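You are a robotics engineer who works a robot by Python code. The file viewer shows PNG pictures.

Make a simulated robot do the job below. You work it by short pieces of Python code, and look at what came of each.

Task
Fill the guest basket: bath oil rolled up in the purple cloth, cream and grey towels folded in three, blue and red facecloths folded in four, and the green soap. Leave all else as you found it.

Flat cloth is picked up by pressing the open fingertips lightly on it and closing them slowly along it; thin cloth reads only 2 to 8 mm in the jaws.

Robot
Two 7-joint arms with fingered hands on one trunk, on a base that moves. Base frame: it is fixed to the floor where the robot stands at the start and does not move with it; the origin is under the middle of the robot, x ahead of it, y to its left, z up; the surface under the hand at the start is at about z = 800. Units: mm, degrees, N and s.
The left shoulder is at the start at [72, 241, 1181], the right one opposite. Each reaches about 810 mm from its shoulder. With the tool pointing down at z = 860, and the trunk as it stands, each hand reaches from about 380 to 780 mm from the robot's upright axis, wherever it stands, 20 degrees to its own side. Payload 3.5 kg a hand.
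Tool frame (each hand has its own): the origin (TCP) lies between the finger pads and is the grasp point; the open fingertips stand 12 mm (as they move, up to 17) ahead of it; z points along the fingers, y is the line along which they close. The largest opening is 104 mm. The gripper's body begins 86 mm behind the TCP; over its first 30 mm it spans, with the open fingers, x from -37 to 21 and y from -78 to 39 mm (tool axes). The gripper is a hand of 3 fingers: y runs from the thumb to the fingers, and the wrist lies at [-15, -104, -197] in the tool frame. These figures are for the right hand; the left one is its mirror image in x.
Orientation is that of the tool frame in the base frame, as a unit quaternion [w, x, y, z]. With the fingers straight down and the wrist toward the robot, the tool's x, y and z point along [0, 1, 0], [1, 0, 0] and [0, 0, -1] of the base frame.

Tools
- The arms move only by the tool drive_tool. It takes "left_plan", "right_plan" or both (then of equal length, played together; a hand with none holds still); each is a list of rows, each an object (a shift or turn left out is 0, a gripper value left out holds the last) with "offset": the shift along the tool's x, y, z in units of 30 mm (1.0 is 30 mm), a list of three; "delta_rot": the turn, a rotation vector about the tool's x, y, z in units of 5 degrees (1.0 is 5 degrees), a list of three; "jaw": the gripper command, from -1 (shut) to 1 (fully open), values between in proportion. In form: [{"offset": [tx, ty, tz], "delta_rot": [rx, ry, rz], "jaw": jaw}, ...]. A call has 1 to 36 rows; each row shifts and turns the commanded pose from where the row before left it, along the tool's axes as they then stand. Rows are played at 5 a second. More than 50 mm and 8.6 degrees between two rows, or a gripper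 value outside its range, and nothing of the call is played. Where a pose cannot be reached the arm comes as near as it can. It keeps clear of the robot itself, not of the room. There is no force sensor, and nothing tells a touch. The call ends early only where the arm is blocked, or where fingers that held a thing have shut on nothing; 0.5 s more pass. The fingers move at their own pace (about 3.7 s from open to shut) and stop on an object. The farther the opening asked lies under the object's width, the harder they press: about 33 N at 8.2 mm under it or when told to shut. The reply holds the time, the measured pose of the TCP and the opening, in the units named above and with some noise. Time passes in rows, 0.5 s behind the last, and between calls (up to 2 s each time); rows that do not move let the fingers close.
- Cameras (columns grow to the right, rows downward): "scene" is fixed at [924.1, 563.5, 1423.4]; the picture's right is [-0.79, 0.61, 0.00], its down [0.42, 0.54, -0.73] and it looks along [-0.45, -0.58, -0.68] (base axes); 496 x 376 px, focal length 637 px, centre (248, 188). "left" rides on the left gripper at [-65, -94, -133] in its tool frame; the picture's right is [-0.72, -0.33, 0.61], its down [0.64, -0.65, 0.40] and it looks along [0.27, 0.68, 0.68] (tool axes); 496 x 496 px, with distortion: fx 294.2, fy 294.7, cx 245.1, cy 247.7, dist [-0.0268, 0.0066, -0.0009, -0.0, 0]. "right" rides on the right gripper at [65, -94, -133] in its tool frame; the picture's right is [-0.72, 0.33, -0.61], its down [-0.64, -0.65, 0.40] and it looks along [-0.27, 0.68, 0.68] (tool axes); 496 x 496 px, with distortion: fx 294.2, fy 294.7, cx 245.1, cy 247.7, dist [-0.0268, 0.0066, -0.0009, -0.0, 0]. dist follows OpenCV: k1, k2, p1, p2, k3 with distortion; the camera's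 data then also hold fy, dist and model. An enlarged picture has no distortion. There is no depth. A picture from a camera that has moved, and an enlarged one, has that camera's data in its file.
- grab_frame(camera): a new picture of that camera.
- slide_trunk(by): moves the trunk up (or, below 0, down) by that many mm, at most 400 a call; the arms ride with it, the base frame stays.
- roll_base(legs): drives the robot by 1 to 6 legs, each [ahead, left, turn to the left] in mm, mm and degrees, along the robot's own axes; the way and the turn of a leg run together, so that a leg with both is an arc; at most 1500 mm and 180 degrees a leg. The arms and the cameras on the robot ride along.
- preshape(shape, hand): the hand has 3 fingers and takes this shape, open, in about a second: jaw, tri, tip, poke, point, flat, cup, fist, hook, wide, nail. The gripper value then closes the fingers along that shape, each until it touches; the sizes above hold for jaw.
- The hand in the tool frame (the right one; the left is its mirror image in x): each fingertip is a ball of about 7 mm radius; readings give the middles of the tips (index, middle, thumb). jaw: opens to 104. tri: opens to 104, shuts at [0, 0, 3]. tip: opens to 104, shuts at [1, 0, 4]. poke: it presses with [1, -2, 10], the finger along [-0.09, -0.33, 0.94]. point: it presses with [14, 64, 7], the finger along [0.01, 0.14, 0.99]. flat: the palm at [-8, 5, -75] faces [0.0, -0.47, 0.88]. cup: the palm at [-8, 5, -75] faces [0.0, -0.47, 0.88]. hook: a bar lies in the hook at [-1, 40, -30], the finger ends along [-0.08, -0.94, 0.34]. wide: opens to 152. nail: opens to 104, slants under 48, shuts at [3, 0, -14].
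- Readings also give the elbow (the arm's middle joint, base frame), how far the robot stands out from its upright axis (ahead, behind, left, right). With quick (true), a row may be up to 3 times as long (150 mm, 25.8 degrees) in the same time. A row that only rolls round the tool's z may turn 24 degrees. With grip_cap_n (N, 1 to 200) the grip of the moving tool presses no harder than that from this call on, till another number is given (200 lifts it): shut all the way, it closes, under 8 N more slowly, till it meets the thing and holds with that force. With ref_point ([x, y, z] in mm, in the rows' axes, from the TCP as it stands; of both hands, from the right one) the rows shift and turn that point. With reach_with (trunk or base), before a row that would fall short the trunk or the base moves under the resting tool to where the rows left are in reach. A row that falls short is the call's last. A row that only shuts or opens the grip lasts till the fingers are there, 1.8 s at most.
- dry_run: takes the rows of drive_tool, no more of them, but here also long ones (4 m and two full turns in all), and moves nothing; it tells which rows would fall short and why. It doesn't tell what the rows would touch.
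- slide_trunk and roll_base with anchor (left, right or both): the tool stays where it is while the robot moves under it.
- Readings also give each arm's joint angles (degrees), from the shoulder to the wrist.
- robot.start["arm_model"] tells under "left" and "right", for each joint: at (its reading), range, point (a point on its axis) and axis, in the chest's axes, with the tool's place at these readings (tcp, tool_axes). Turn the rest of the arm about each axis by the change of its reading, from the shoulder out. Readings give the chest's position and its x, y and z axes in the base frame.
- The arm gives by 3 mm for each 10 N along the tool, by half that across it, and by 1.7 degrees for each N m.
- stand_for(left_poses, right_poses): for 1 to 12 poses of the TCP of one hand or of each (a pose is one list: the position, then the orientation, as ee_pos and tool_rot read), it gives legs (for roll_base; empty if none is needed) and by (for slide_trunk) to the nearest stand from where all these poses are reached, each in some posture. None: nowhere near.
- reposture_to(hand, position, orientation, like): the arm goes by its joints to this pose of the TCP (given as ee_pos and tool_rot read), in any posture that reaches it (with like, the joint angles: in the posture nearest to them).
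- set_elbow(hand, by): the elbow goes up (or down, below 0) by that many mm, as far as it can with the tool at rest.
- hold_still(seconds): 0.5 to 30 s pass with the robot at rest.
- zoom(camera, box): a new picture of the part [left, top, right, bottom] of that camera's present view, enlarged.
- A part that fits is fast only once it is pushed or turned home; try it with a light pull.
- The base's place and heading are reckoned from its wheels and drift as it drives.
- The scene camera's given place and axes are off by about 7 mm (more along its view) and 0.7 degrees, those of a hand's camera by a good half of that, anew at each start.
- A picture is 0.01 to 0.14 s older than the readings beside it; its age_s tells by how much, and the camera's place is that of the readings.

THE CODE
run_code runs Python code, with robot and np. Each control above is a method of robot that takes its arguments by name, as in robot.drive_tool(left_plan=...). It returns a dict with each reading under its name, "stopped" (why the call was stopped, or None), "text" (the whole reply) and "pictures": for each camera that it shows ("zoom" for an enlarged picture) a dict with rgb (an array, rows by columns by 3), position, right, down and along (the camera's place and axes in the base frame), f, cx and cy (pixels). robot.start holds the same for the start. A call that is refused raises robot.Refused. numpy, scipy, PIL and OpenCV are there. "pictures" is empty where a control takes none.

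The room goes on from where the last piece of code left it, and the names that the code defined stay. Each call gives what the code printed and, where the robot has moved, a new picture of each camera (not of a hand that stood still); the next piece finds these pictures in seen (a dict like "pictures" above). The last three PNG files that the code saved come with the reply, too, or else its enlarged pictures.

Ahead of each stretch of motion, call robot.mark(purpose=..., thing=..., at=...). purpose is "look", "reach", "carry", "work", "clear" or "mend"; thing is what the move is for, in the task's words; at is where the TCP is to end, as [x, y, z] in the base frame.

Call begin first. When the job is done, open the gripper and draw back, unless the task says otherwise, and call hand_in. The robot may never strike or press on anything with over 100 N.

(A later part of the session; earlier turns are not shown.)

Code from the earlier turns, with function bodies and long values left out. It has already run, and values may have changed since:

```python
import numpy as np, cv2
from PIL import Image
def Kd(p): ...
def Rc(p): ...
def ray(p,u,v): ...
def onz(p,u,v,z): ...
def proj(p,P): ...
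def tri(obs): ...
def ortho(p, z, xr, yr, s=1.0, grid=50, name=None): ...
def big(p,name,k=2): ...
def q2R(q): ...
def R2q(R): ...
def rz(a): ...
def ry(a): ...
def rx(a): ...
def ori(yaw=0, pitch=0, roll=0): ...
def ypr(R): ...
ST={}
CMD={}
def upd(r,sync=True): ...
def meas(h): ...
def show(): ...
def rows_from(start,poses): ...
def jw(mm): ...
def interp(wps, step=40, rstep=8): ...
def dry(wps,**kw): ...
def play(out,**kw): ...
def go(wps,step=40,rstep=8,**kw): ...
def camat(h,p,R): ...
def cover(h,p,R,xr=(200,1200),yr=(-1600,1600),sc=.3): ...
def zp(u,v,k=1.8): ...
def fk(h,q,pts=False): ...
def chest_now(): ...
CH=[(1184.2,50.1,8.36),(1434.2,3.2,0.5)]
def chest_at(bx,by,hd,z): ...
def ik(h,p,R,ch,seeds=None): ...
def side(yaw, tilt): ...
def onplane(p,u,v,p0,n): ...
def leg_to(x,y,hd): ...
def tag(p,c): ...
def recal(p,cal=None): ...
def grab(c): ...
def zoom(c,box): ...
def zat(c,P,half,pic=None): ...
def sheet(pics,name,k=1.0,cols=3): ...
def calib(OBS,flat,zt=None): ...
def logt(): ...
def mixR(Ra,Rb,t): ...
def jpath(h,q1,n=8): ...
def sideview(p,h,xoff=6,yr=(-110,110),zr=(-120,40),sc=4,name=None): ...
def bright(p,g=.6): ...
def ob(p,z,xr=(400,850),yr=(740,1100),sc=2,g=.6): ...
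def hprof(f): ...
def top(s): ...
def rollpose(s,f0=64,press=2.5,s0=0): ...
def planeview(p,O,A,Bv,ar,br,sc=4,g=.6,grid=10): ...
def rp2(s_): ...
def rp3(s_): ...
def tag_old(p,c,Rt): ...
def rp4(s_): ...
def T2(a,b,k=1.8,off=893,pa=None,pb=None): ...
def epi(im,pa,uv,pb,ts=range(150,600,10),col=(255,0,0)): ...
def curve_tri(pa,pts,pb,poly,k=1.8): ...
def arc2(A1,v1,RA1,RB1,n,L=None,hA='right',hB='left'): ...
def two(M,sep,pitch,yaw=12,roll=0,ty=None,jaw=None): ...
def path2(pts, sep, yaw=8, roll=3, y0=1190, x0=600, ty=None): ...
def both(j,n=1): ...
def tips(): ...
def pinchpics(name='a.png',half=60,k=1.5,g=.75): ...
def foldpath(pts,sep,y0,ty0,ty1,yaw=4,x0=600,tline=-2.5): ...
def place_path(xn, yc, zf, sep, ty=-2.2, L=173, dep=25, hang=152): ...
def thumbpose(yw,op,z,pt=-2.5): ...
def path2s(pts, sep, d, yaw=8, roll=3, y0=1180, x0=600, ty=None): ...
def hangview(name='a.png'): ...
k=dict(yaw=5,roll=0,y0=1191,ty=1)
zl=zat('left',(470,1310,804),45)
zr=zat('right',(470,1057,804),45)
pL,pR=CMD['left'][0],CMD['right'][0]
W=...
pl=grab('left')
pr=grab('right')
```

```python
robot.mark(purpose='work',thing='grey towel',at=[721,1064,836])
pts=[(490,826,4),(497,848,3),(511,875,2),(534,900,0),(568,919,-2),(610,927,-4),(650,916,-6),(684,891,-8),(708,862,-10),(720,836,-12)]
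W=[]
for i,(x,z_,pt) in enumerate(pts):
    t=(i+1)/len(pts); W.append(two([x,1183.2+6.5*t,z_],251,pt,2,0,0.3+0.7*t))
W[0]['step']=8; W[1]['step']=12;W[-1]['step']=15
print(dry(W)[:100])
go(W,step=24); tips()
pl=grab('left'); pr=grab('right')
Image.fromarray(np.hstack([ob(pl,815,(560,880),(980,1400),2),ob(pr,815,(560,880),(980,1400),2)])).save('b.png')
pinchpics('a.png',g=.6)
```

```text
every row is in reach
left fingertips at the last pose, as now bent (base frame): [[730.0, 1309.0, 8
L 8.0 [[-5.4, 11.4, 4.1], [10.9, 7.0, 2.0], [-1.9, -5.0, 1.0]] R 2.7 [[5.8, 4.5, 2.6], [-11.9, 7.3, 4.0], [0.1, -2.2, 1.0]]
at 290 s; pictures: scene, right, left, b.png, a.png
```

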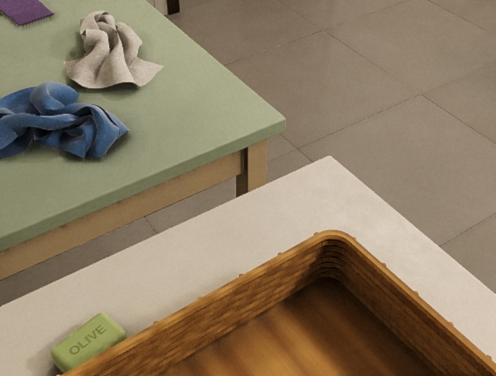

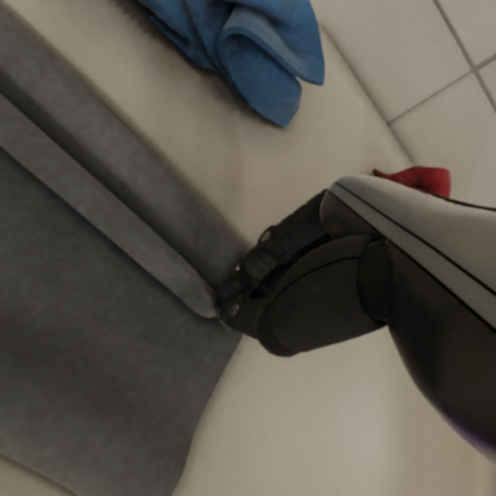

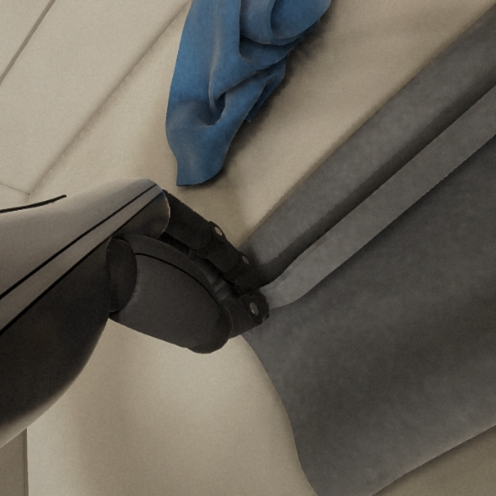

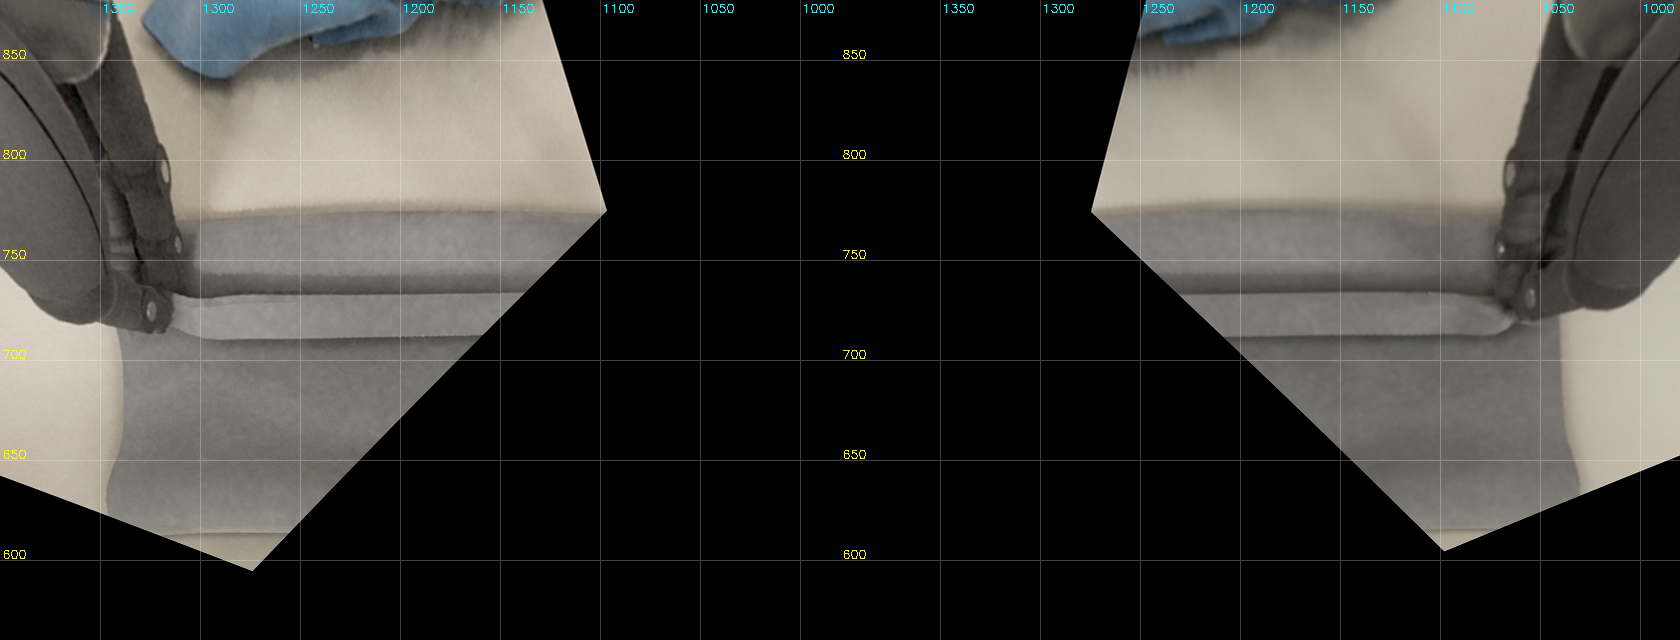

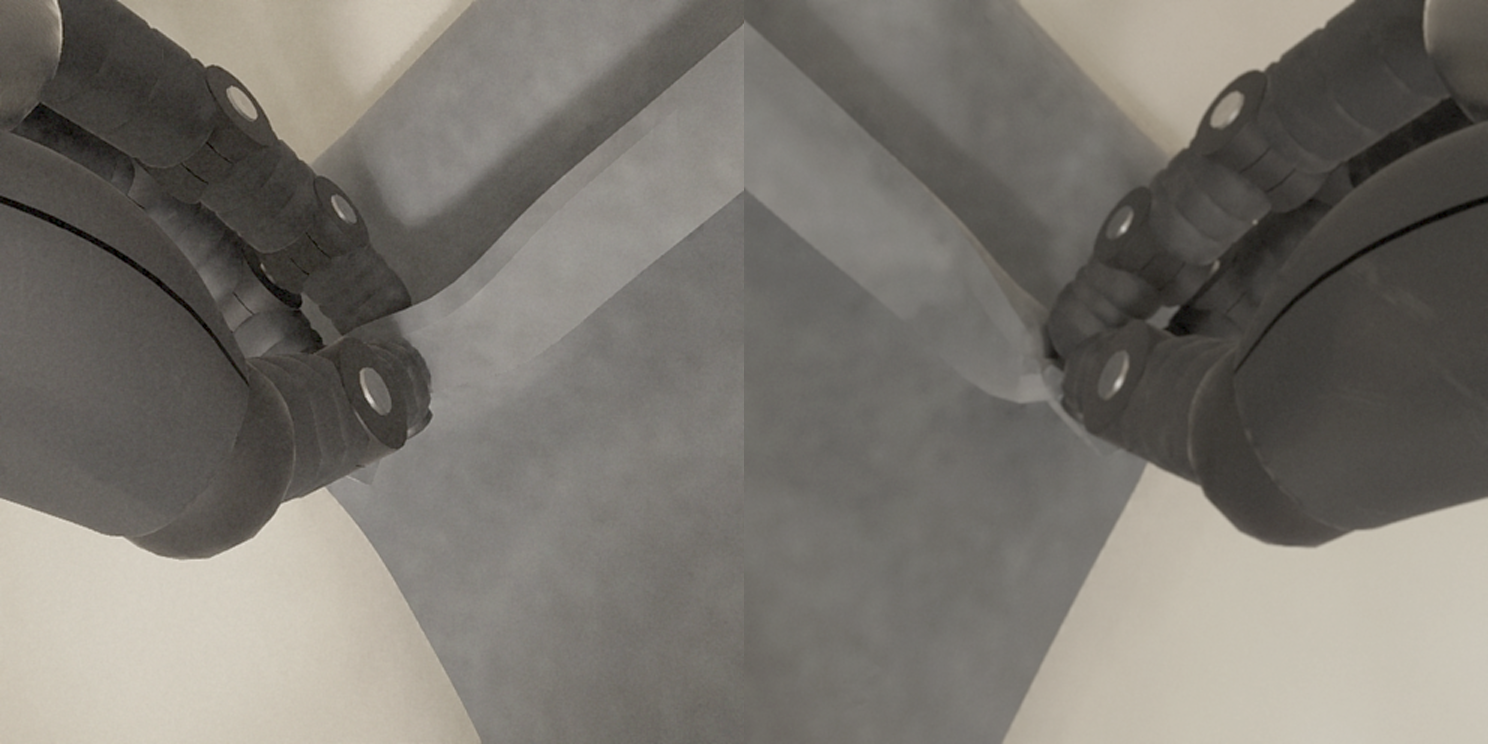

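```python
robot.mark(purpose='clear',thing='grey towel',at=[745,1066,900])
T2=lambda x,z_,pt,j=None,sep=251: two([x,1190,z_],sep,pt,2,0,1,j)
W=[T2(727,835,-12),dict(T2(728,835,-12,jw(22)),n=3),dict(T2(738,846,-12,jw(22)),step=8),dict(T2(752,868,-11,jw(24)),step=14),dict(T2(742,905,-10,jw(50),244),step=20)]
go(W); tips()
pl=grab('left'); pr=grab('right')
Image.fromarray(np.hstack([ob(pl,815,(560,880),(980,1400),2),ob(pr,815,(560,880),(980,1400),2)])).save('b.png')
```

```text
L 46.4 [[-6.2, 32.2, 4.4], [11.4, 31.9, 4.1], [0.0, -32.2, 2.6]] R 47.1 [[6.6, 32.7, 4.6], [-11.0, 32.3, 4.2], [-0.1, -33.8, 3.1]]
at 294 s; pictures: scene, right, left, b.png
```

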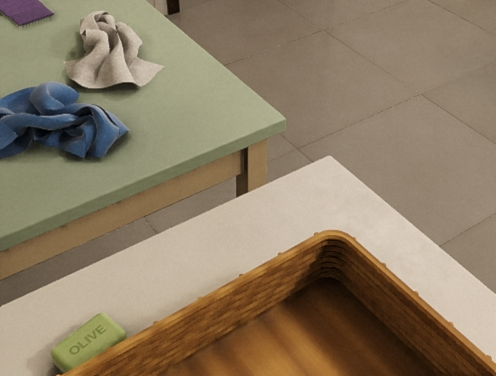

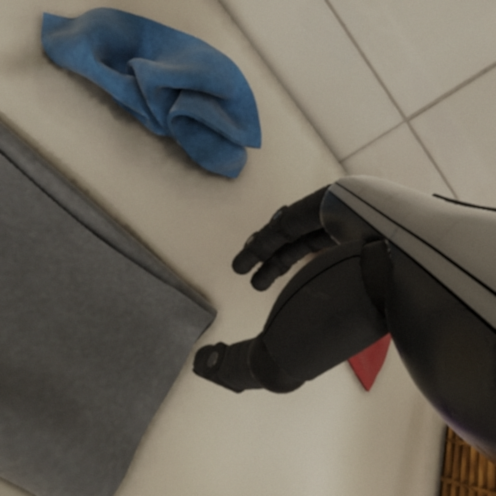

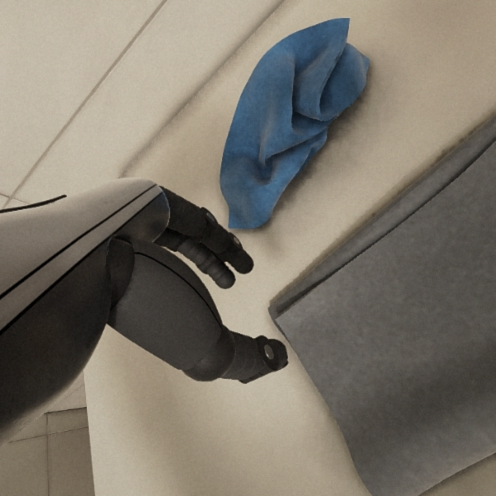

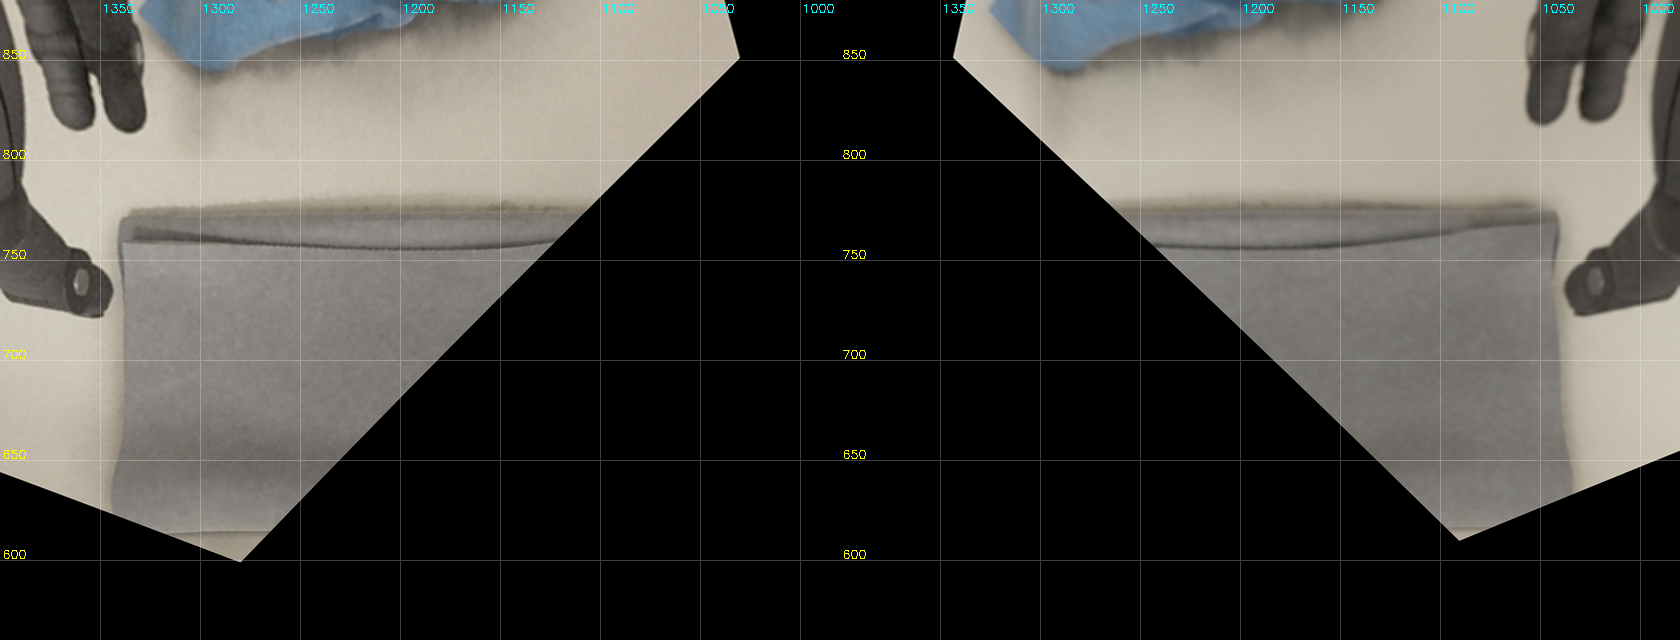

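```python
bl1=zat('left',(930,1220,825),140); br1=zat('right',(930,1220,825),140)
sheet([bright(bl1,.7),bright(br1,.7)],'a.png',1.9,2)
CH.append((1108,78.6,12.4)) if False else None
print(ST['chest axes'])
for bx in (104.4,140,175):
  for z in (1228,1190,1160,1130):
    ch=chest_at(bx,1209-(bx-104)*.05,-3,z); w=two([759,1190.5,816],236,-10,2,0,0.3)
    print(bx,z,[ (ik(h,*w[h][:2],ch)[0],ik(h,*w[h][:2],ch)[1][3]) for h in('left','right')])
print(dry([two([759,1190.5,816.5],236,-10,2,0,0.3)]))
```

```text
[[0.9925, -0.0538, -0.1099], [0.0541, 0.9985, 0.0], [0.1097, -0.006, 0.9939]]
104.4 1228 [(0.0, np.float64(38.0)), (2.1, np.float64(11.0))]
104.4 1190 [(0.0, np.float64(54.0)), (0.0, np.float64(42.0))]
104.4 1160 [(0.0, np.float64(63.0)), (0.0, np.float64(54.0))]
104.4 1130 [(0.0, np.float64(71.0)), (0.0, np.float64(63.0))]
140 1228 [(0.0, np.float64(59.0)), (0.0, np.float64(48.0))]
140 1190 [(0.0, np.float64(70.0)), (0.0, np.float64(61.0))]
140 1160 [(0.0, np.float64(77.0)), (0.0, np.float64(69.0))]
140 1130 [(0.0, np.float64(84.0)), (0.0, np.float64(77.0))]
175 1228 [(0.0, np.float64(72.0)), (0.0, np.float64(64.0))]
175 1190 [(0.0, np.float64(82.0)), (0.0, np.float64(75.0))]
175 1160 [(0.0, np.float64(88.0)), (0.0, np.float64(82.0))]
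175 1130 [(0.0, np.float64(94.0)), (0.0, np.float64(88.0))]
right hand would fall short: row 1 (row 1: the arm is stretched; short by 7.0 mm and 0.0 degrees; the last pose is in reach with the trunk moved by -100.0 mm; with reach_with the robot looks for a place from which the rows are in reach)
left fingertips at the last pose, as now bent (base frame): [[790.0, 1300.0, 807.0], [790.0, 1317.0, 807.0], [727.0, 1308.0, 819.0]]
right fingertips at the last pose, as now bent (base frame): [[791.0, 1079.0, 807.0], [791.0, 1062.0, 807.0], [727.0, 1071.0, 819.0]]
at 294 s; pictures: scene, a.png
```

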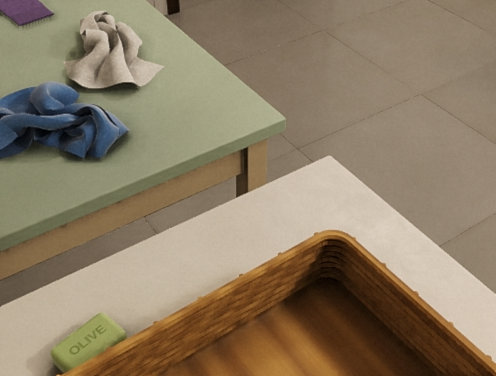

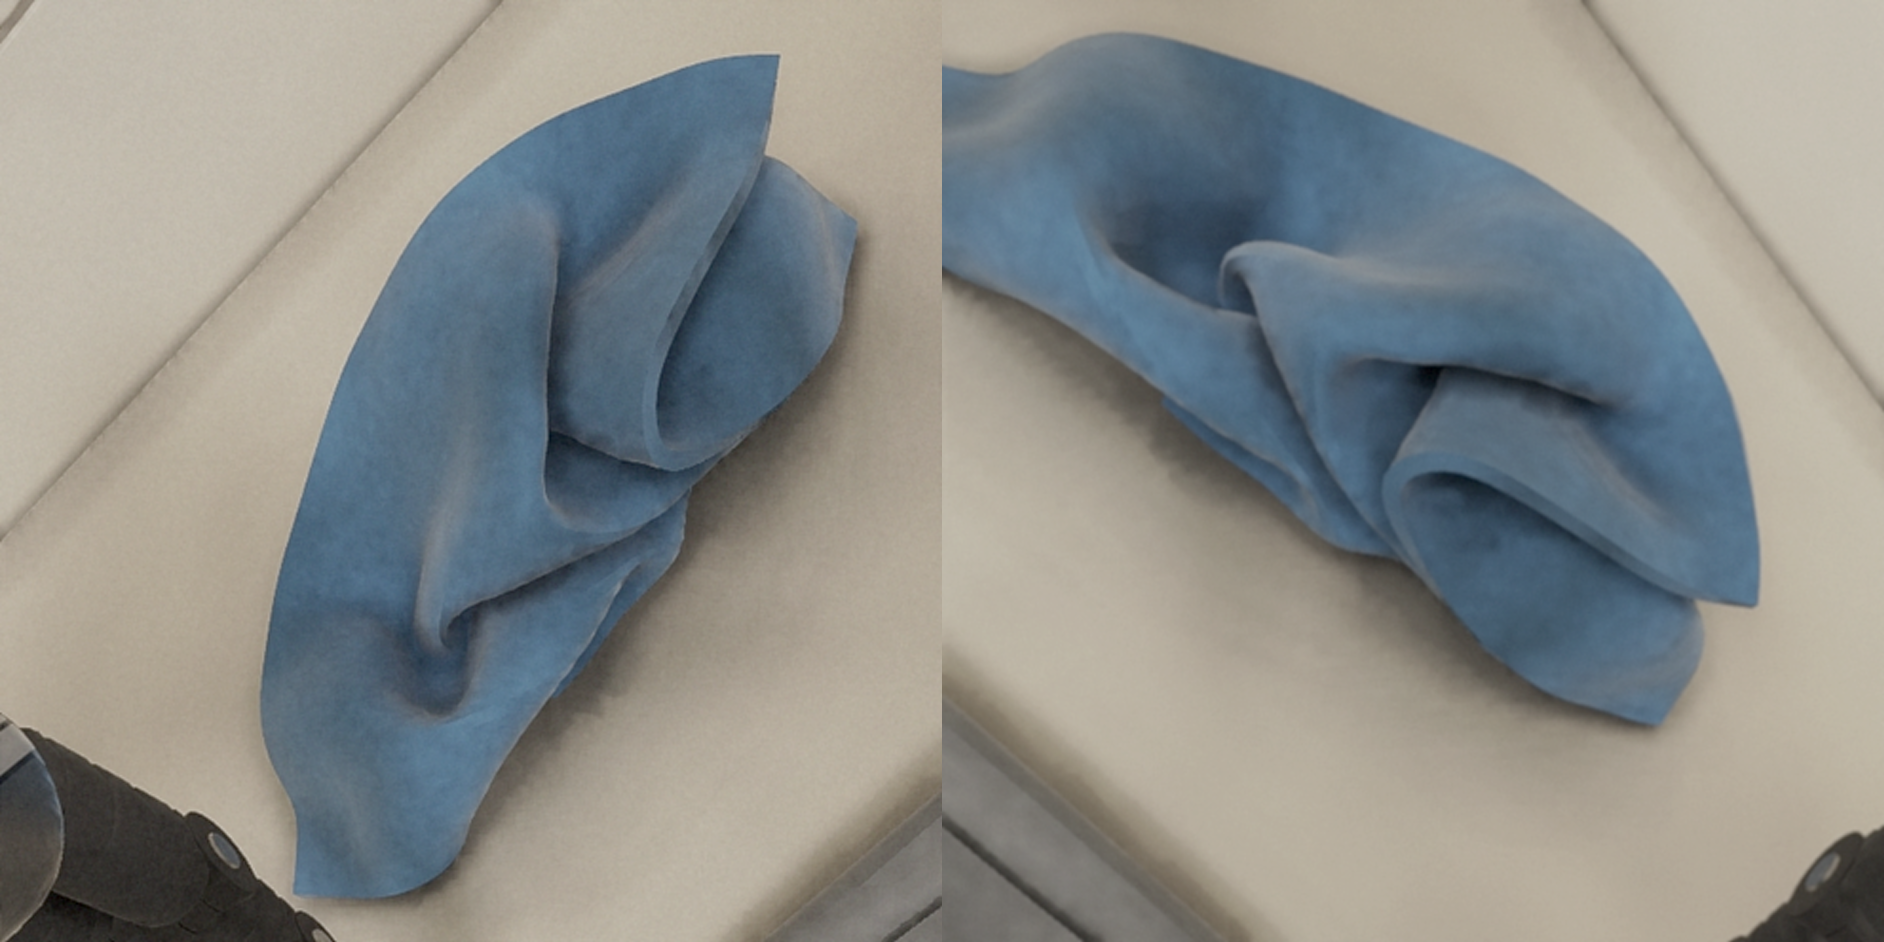

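```python
robot.mark(purpose='reach',thing='grey towel',at=[758,1072,816])
upd(robot.slide_trunk(by=-50))
W=[two([757,1190.5,836],238,-10,2,0,0,jw(50)),dict(two([758.5,1190.5,817],236,-10,2,0,0),step=8)]
go(W,step=20); show(); tips(); pinchpics('a.png',g=.7)
```

```text
left [ 758.8 1308.4  817.9] ypr [ -1.9 -10.   -0.1] open 47.5 jaw q [64.8, 11.6, -48.9, 57.8, 29.9, -72.9, 34.1] elb [449.0, 1467.0, 1023.0]
right [ 758.8 1073.1  817.5] ypr [ 2.4 -9.8  0.3] open 47.5 jaw q [68.4, 4.3, -49.2, 46.6, 31.3, -67.7, 26.5] elb [432.0, 946.0, 1038.0]
base [104.4, 1209.0, -3.0] trunk [-272.0, 482.0] chest [155.2, 1202.7, 1177.5] t 296.2 stopped None
L 47.5 [[-6.2, 32.2, 4.4], [11.4, 31.9, 4.1], [0.9, -32.4, 3.2]] R 47.5 [[6.6, 32.7, 4.6], [-11.0, 32.3, 4.2], [-0.1, -33.8, 3.1]]
at 296 s; pictures: scene, right, left, a.png
```

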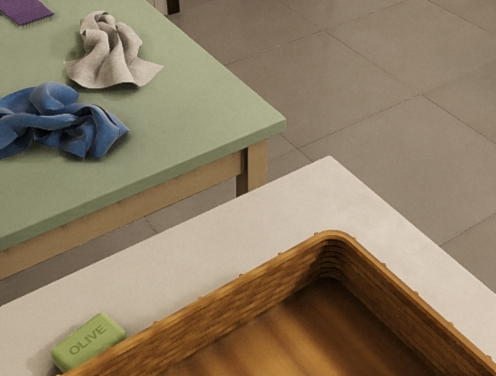

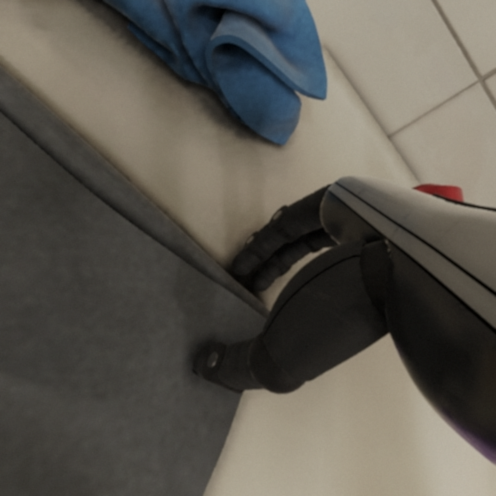

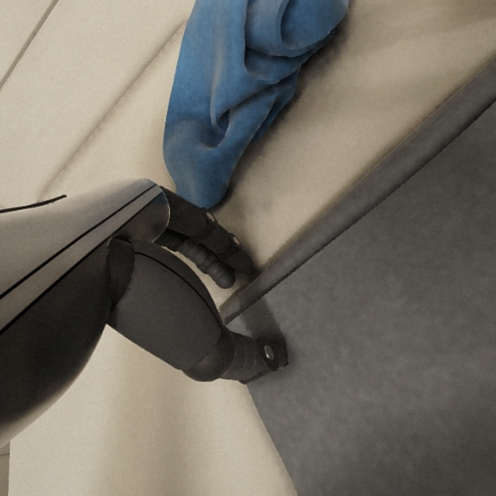

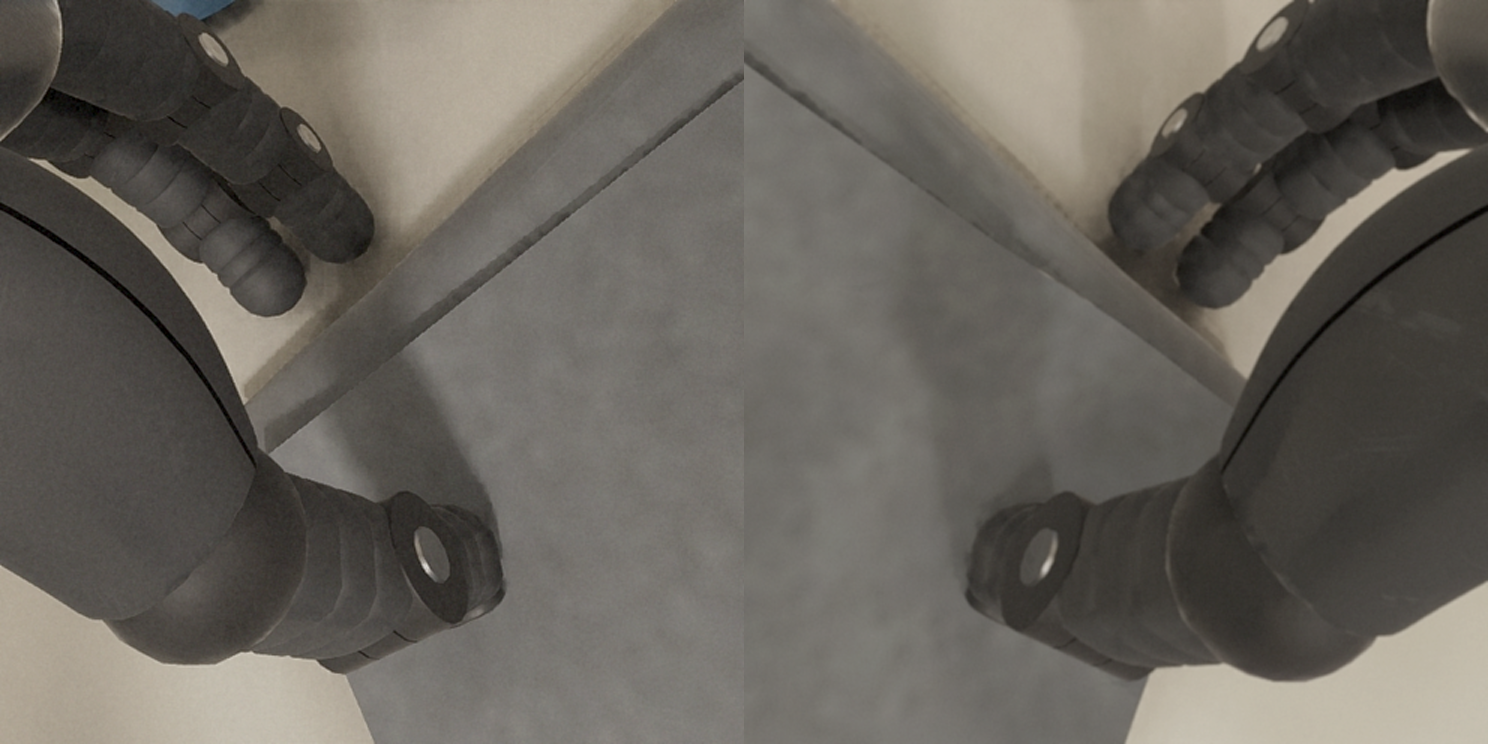

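```python
W=[]
for op,z_ in ((42,816.5),(36,816.2),(30,816),(24,816),(19,816.2),(14,816.5)):
    W.append(two([758.5-(47.5-op)/2,1190.5,z_],236,-10,2,0,0,jw(op)))
W+=[two([739.5,1190.5,816.8],236,-10,2,0,0,-1),both(-1,2)]
go(W,grip_cap_n=18); tips(); pinchpics('a.png',g=.7)
```

```text
L 12.9 [[-5.7, 12.6, 3.5], [11.7, 14.9, 3.6], [-1.6, -5.7, 0.3]] R 18.2 [[6.4, 16.1, 3.1], [-10.5, 17.1, 4.2], [2.7, -7.1, 0.6]]
at 299 s; pictures: scene, right, left, a.png
```

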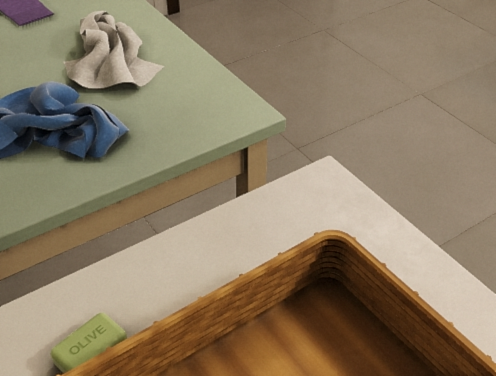

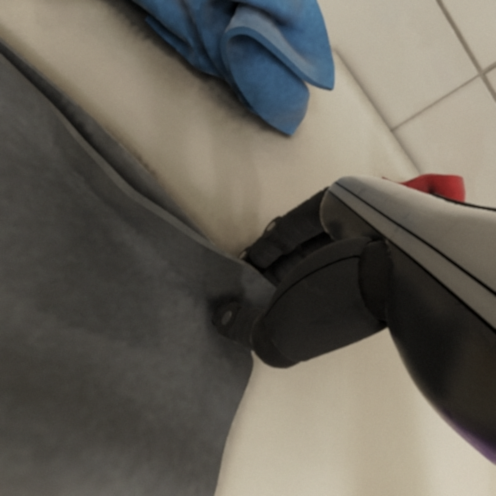

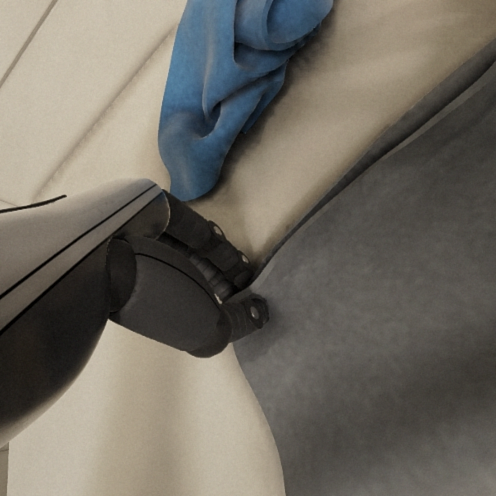

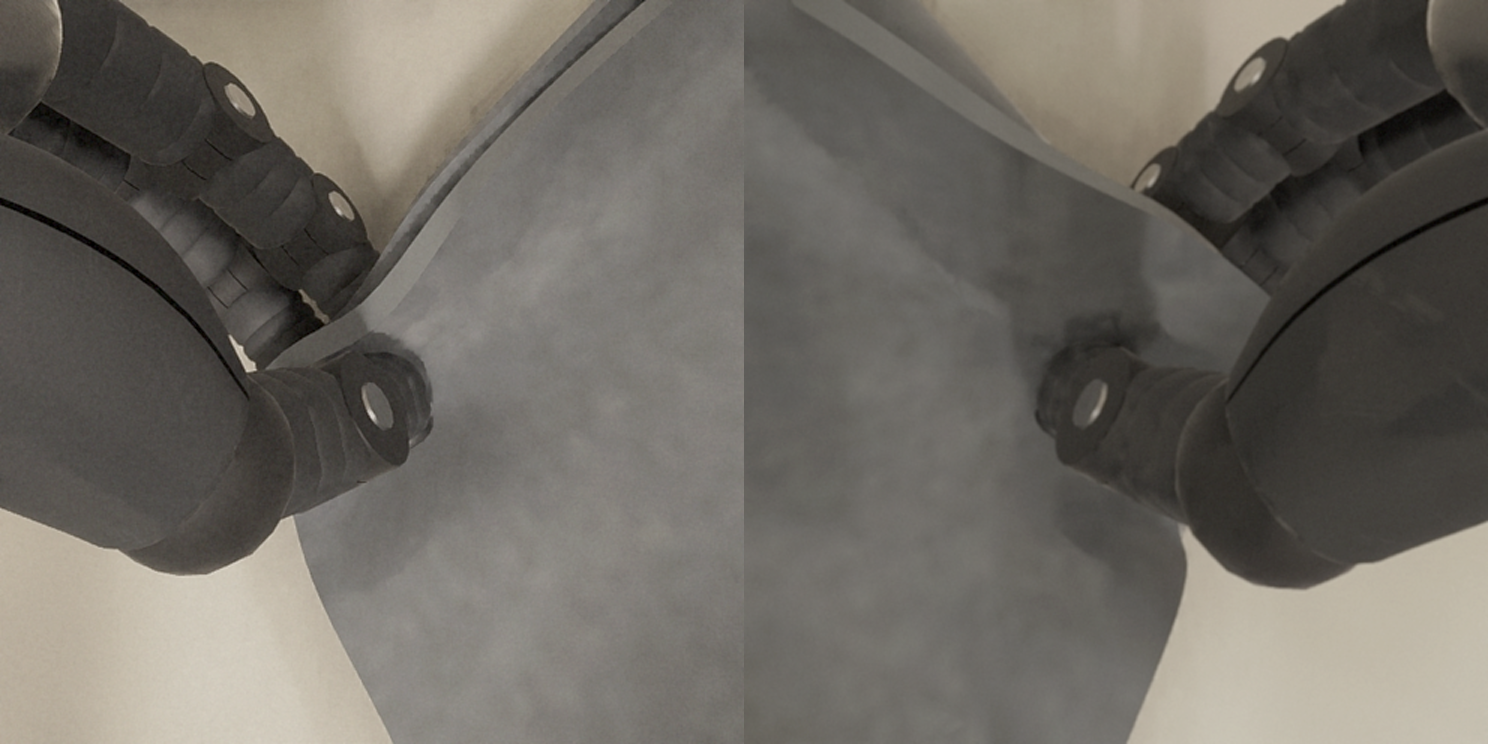

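```python
robot.mark(purpose='carry',thing='grey towel',at=[660,1070,1080])
T3=lambda x,z_,pt,ty=0: two([x,1190.5,z_],236,pt,3,0,ty)
W=[dict(T3(737,832,-10),step=9),T3(724,875,-8),T3(700,925,-5),T3(672,975,-2,-1),T3(655,1030,0,-2),T3(650,1080,0,-3)]
go(W,step=26); tips()
pl=grab('left'); pr=grab('right')
Image.fromarray(np.hstack([ob(pr,822,(450,1100),(100,800),1.4),ob(pr,890,(450,1100),(100,800),1.4)])).save('b.png')
```

```text
L 10.6 [[-7.3, 11.8, 4.2], [10.9, 12.5, 4.1], [-1.5, -7.1, 1.1]] R 17.1 [[6.4, 16.1, 3.1], [-11.2, 15.8, 4.4], [2.7, -7.1, 0.6]]
at 303 s; pictures: scene, right, left, b.png
```

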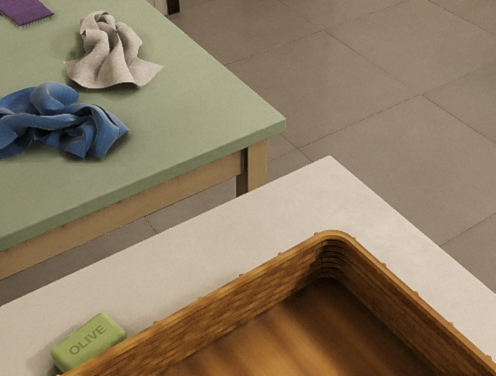

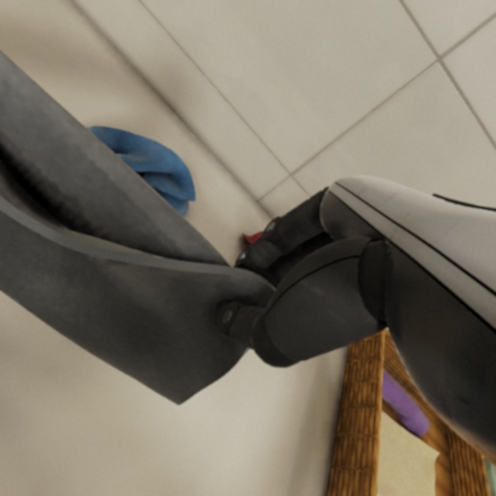

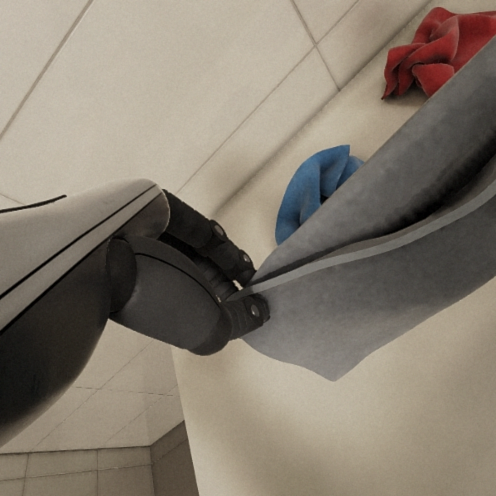

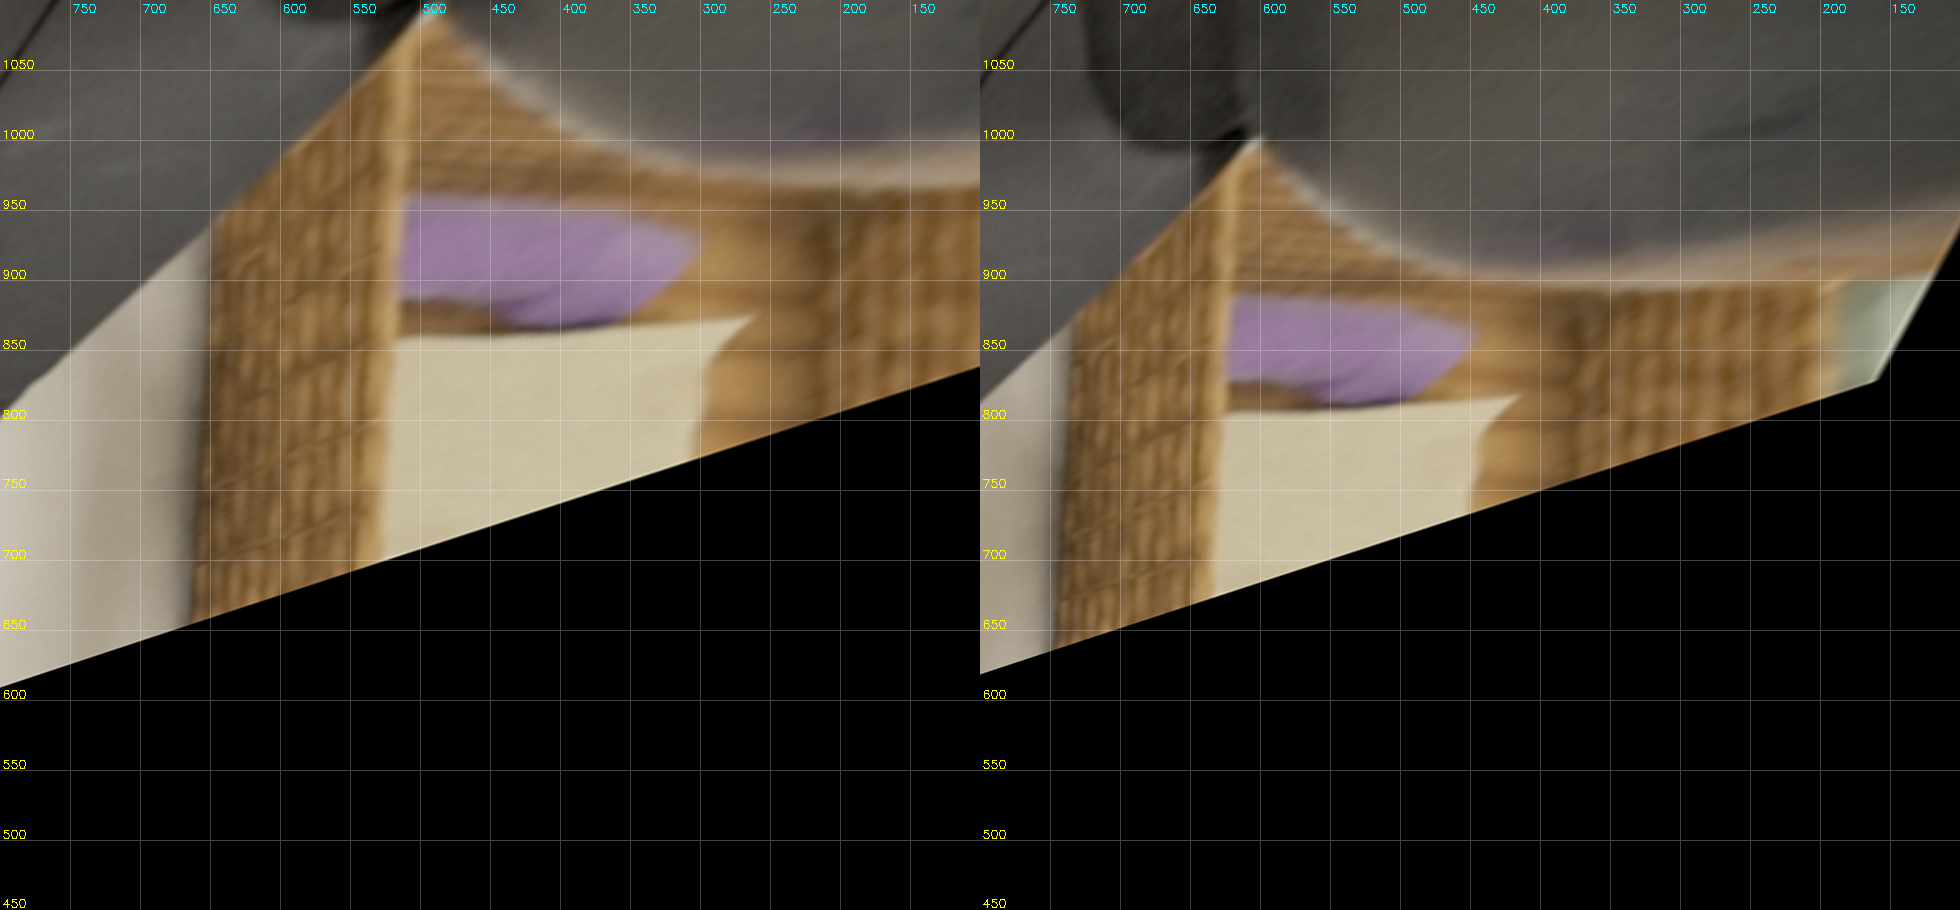

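```python
robot.mark(purpose='carry',thing='grey towel',at=[660,335,1080])
upd(robot.roll_base(legs=[leg_to(128,492,-4)])); show(); tips()
pl=grab('left'); pr=grab('right')
Image.fromarray(np.hstack([ob(pl,822,(500,1050),(150,720),1.6),ob(pr,822,(500,1050),(150,720),1.6)])).save('b.png')
```

```text
left [ 681.6  586.6 1079.2] ypr [-7.1  0.1  0.1] open 10.6 jaw q [83.6, 28.2, -50.2, 106.4, 49.1, -105.9, 53.0] elb [496.0, 832.0, 1121.0]
right [ 664.6  350.7 1078.5] ypr [-0.6  0.2  0.2] open 17.1 jaw q [82.5, 22.4, -49.2, 104.6, 45.2, -108.2, 53.1] elb [455.0, 134.0, 1113.0]
base [127.8, 492.4, -4.0] trunk [-272.0, 482.0] chest [179.4, 489.9, 1177.7] t 307.2 stopped None
L 10.6 [[-7.3, 11.8, 4.2], [10.9, 12.5, 4.1], [-1.5, -7.1, 1.1]] R 17.1 [[6.4, 16.1, 3.1], [-11.2, 15.8, 4.4], [2.7, -7.1, 0.6]]
at 308 s; pictures: scene, right, left, b.png
```

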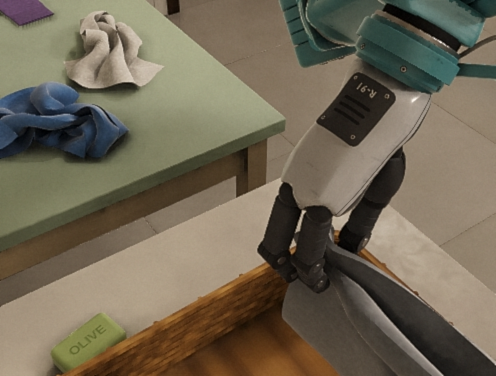

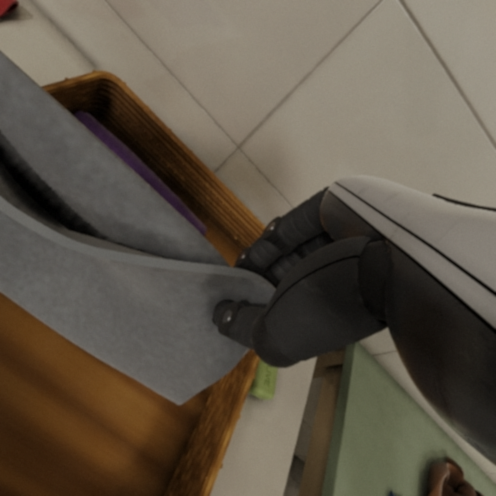

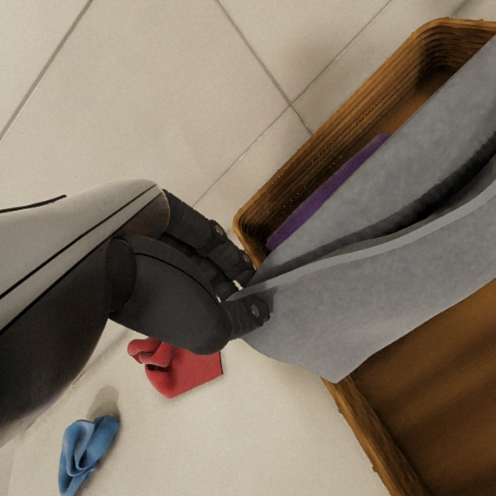

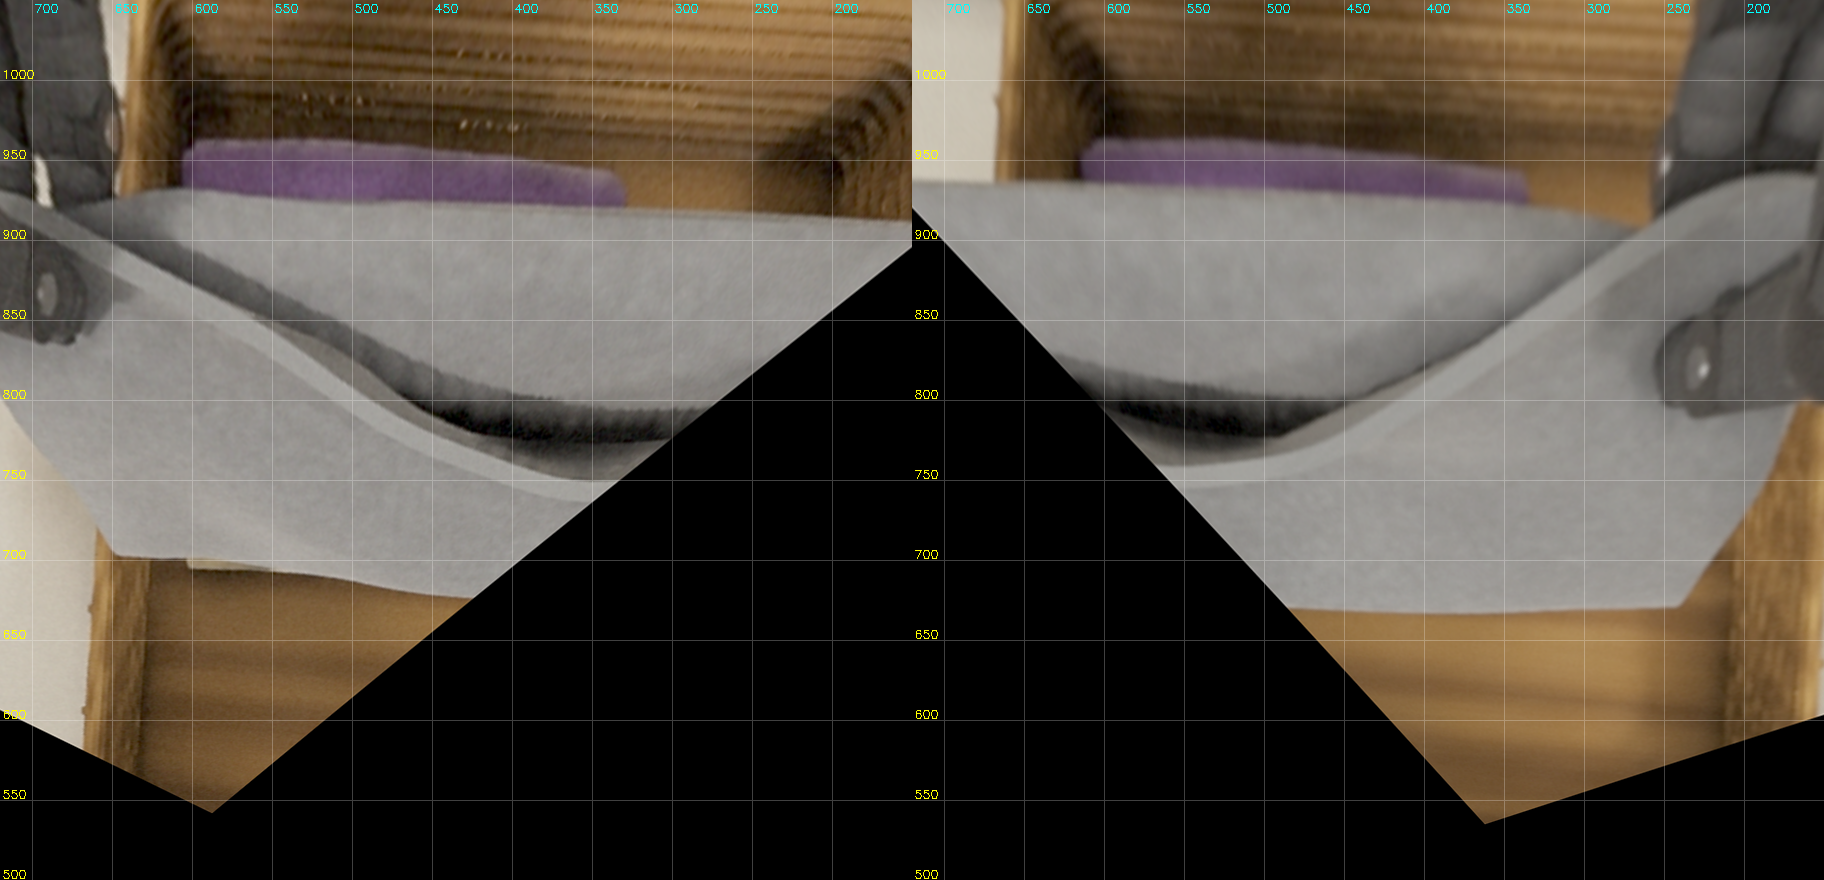

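```python
robot.mark(purpose='carry',thing='grey towel',at=[830,332,851])
W=place_path(701,452,825,236,ty=-3.5,L=161,dep=25,hang=140)
for w in W[2:]: w['step']=20
print([tuple(((w['left'][0]+w['right'][0])/2).round()) for w in W])
t=dry(W); print(t)
if t.startswith('every'):
    go(W[:3],step=25); tips()
    pl=grab('left'); pr=grab('right')
    Image.fromarray(np.hstack([ob(pl,826,(560,900),(250,680),2),ob(pr,826,(560,900),(250,680),2)])).save('b.png')
```

```text
[(np.float64(689.0), np.float64(458.0), np.float64(1010.0)), (np.float64(693.0), np.float64(457.0), np.float64(977.0)), (np.float64(705.0), np.float64(457.0), np.float64(959.0)), (np.float64(725.0), np.float64(455.0), np.float64(945.0)), (np.float64(749.0), np.float64(454.0), np.float64(929.0)), (np.float64(775.0), np.float64(452.0), np.float64(909.0)), (np.float64(799.0), np.float64(451.0), np.float64(888.0)), (np.float64(820.0), np.float64(450.0), np.float64(869.0)), (np.float64(823.0), np.float64(449.0), np.float64(867.0)), (np.float64(832.0), np.float64(449.0), np.float64(856.0)), (np.float64(835.0), np.float64(449.0), np.float64(851.0))]
every row is in reach
left fingertips at the last pose, as now bent (base frame): [[853.0, 557.0, 848.0], [857.0, 575.0, 848.0], [836.0, 565.0, 850.0]]
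right fingertips at the last pose, as now bent (base frame): [[843.0, 338.0, 849.0], [844.0, 321.0, 848.0], [820.0, 334.0, 851.0]]
L 10.3 [[-7.3, 11.8, 4.2], [10.9, 12.5, 4.1], [-1.5, -7.1, 1.1]] R 17.1 [[6.4, 16.1, 3.1], [-11.2, 15.8, 4.4], [2.7, -7.1, 0.6]]
at 310 s; pictures: scene, right, left, b.png
```

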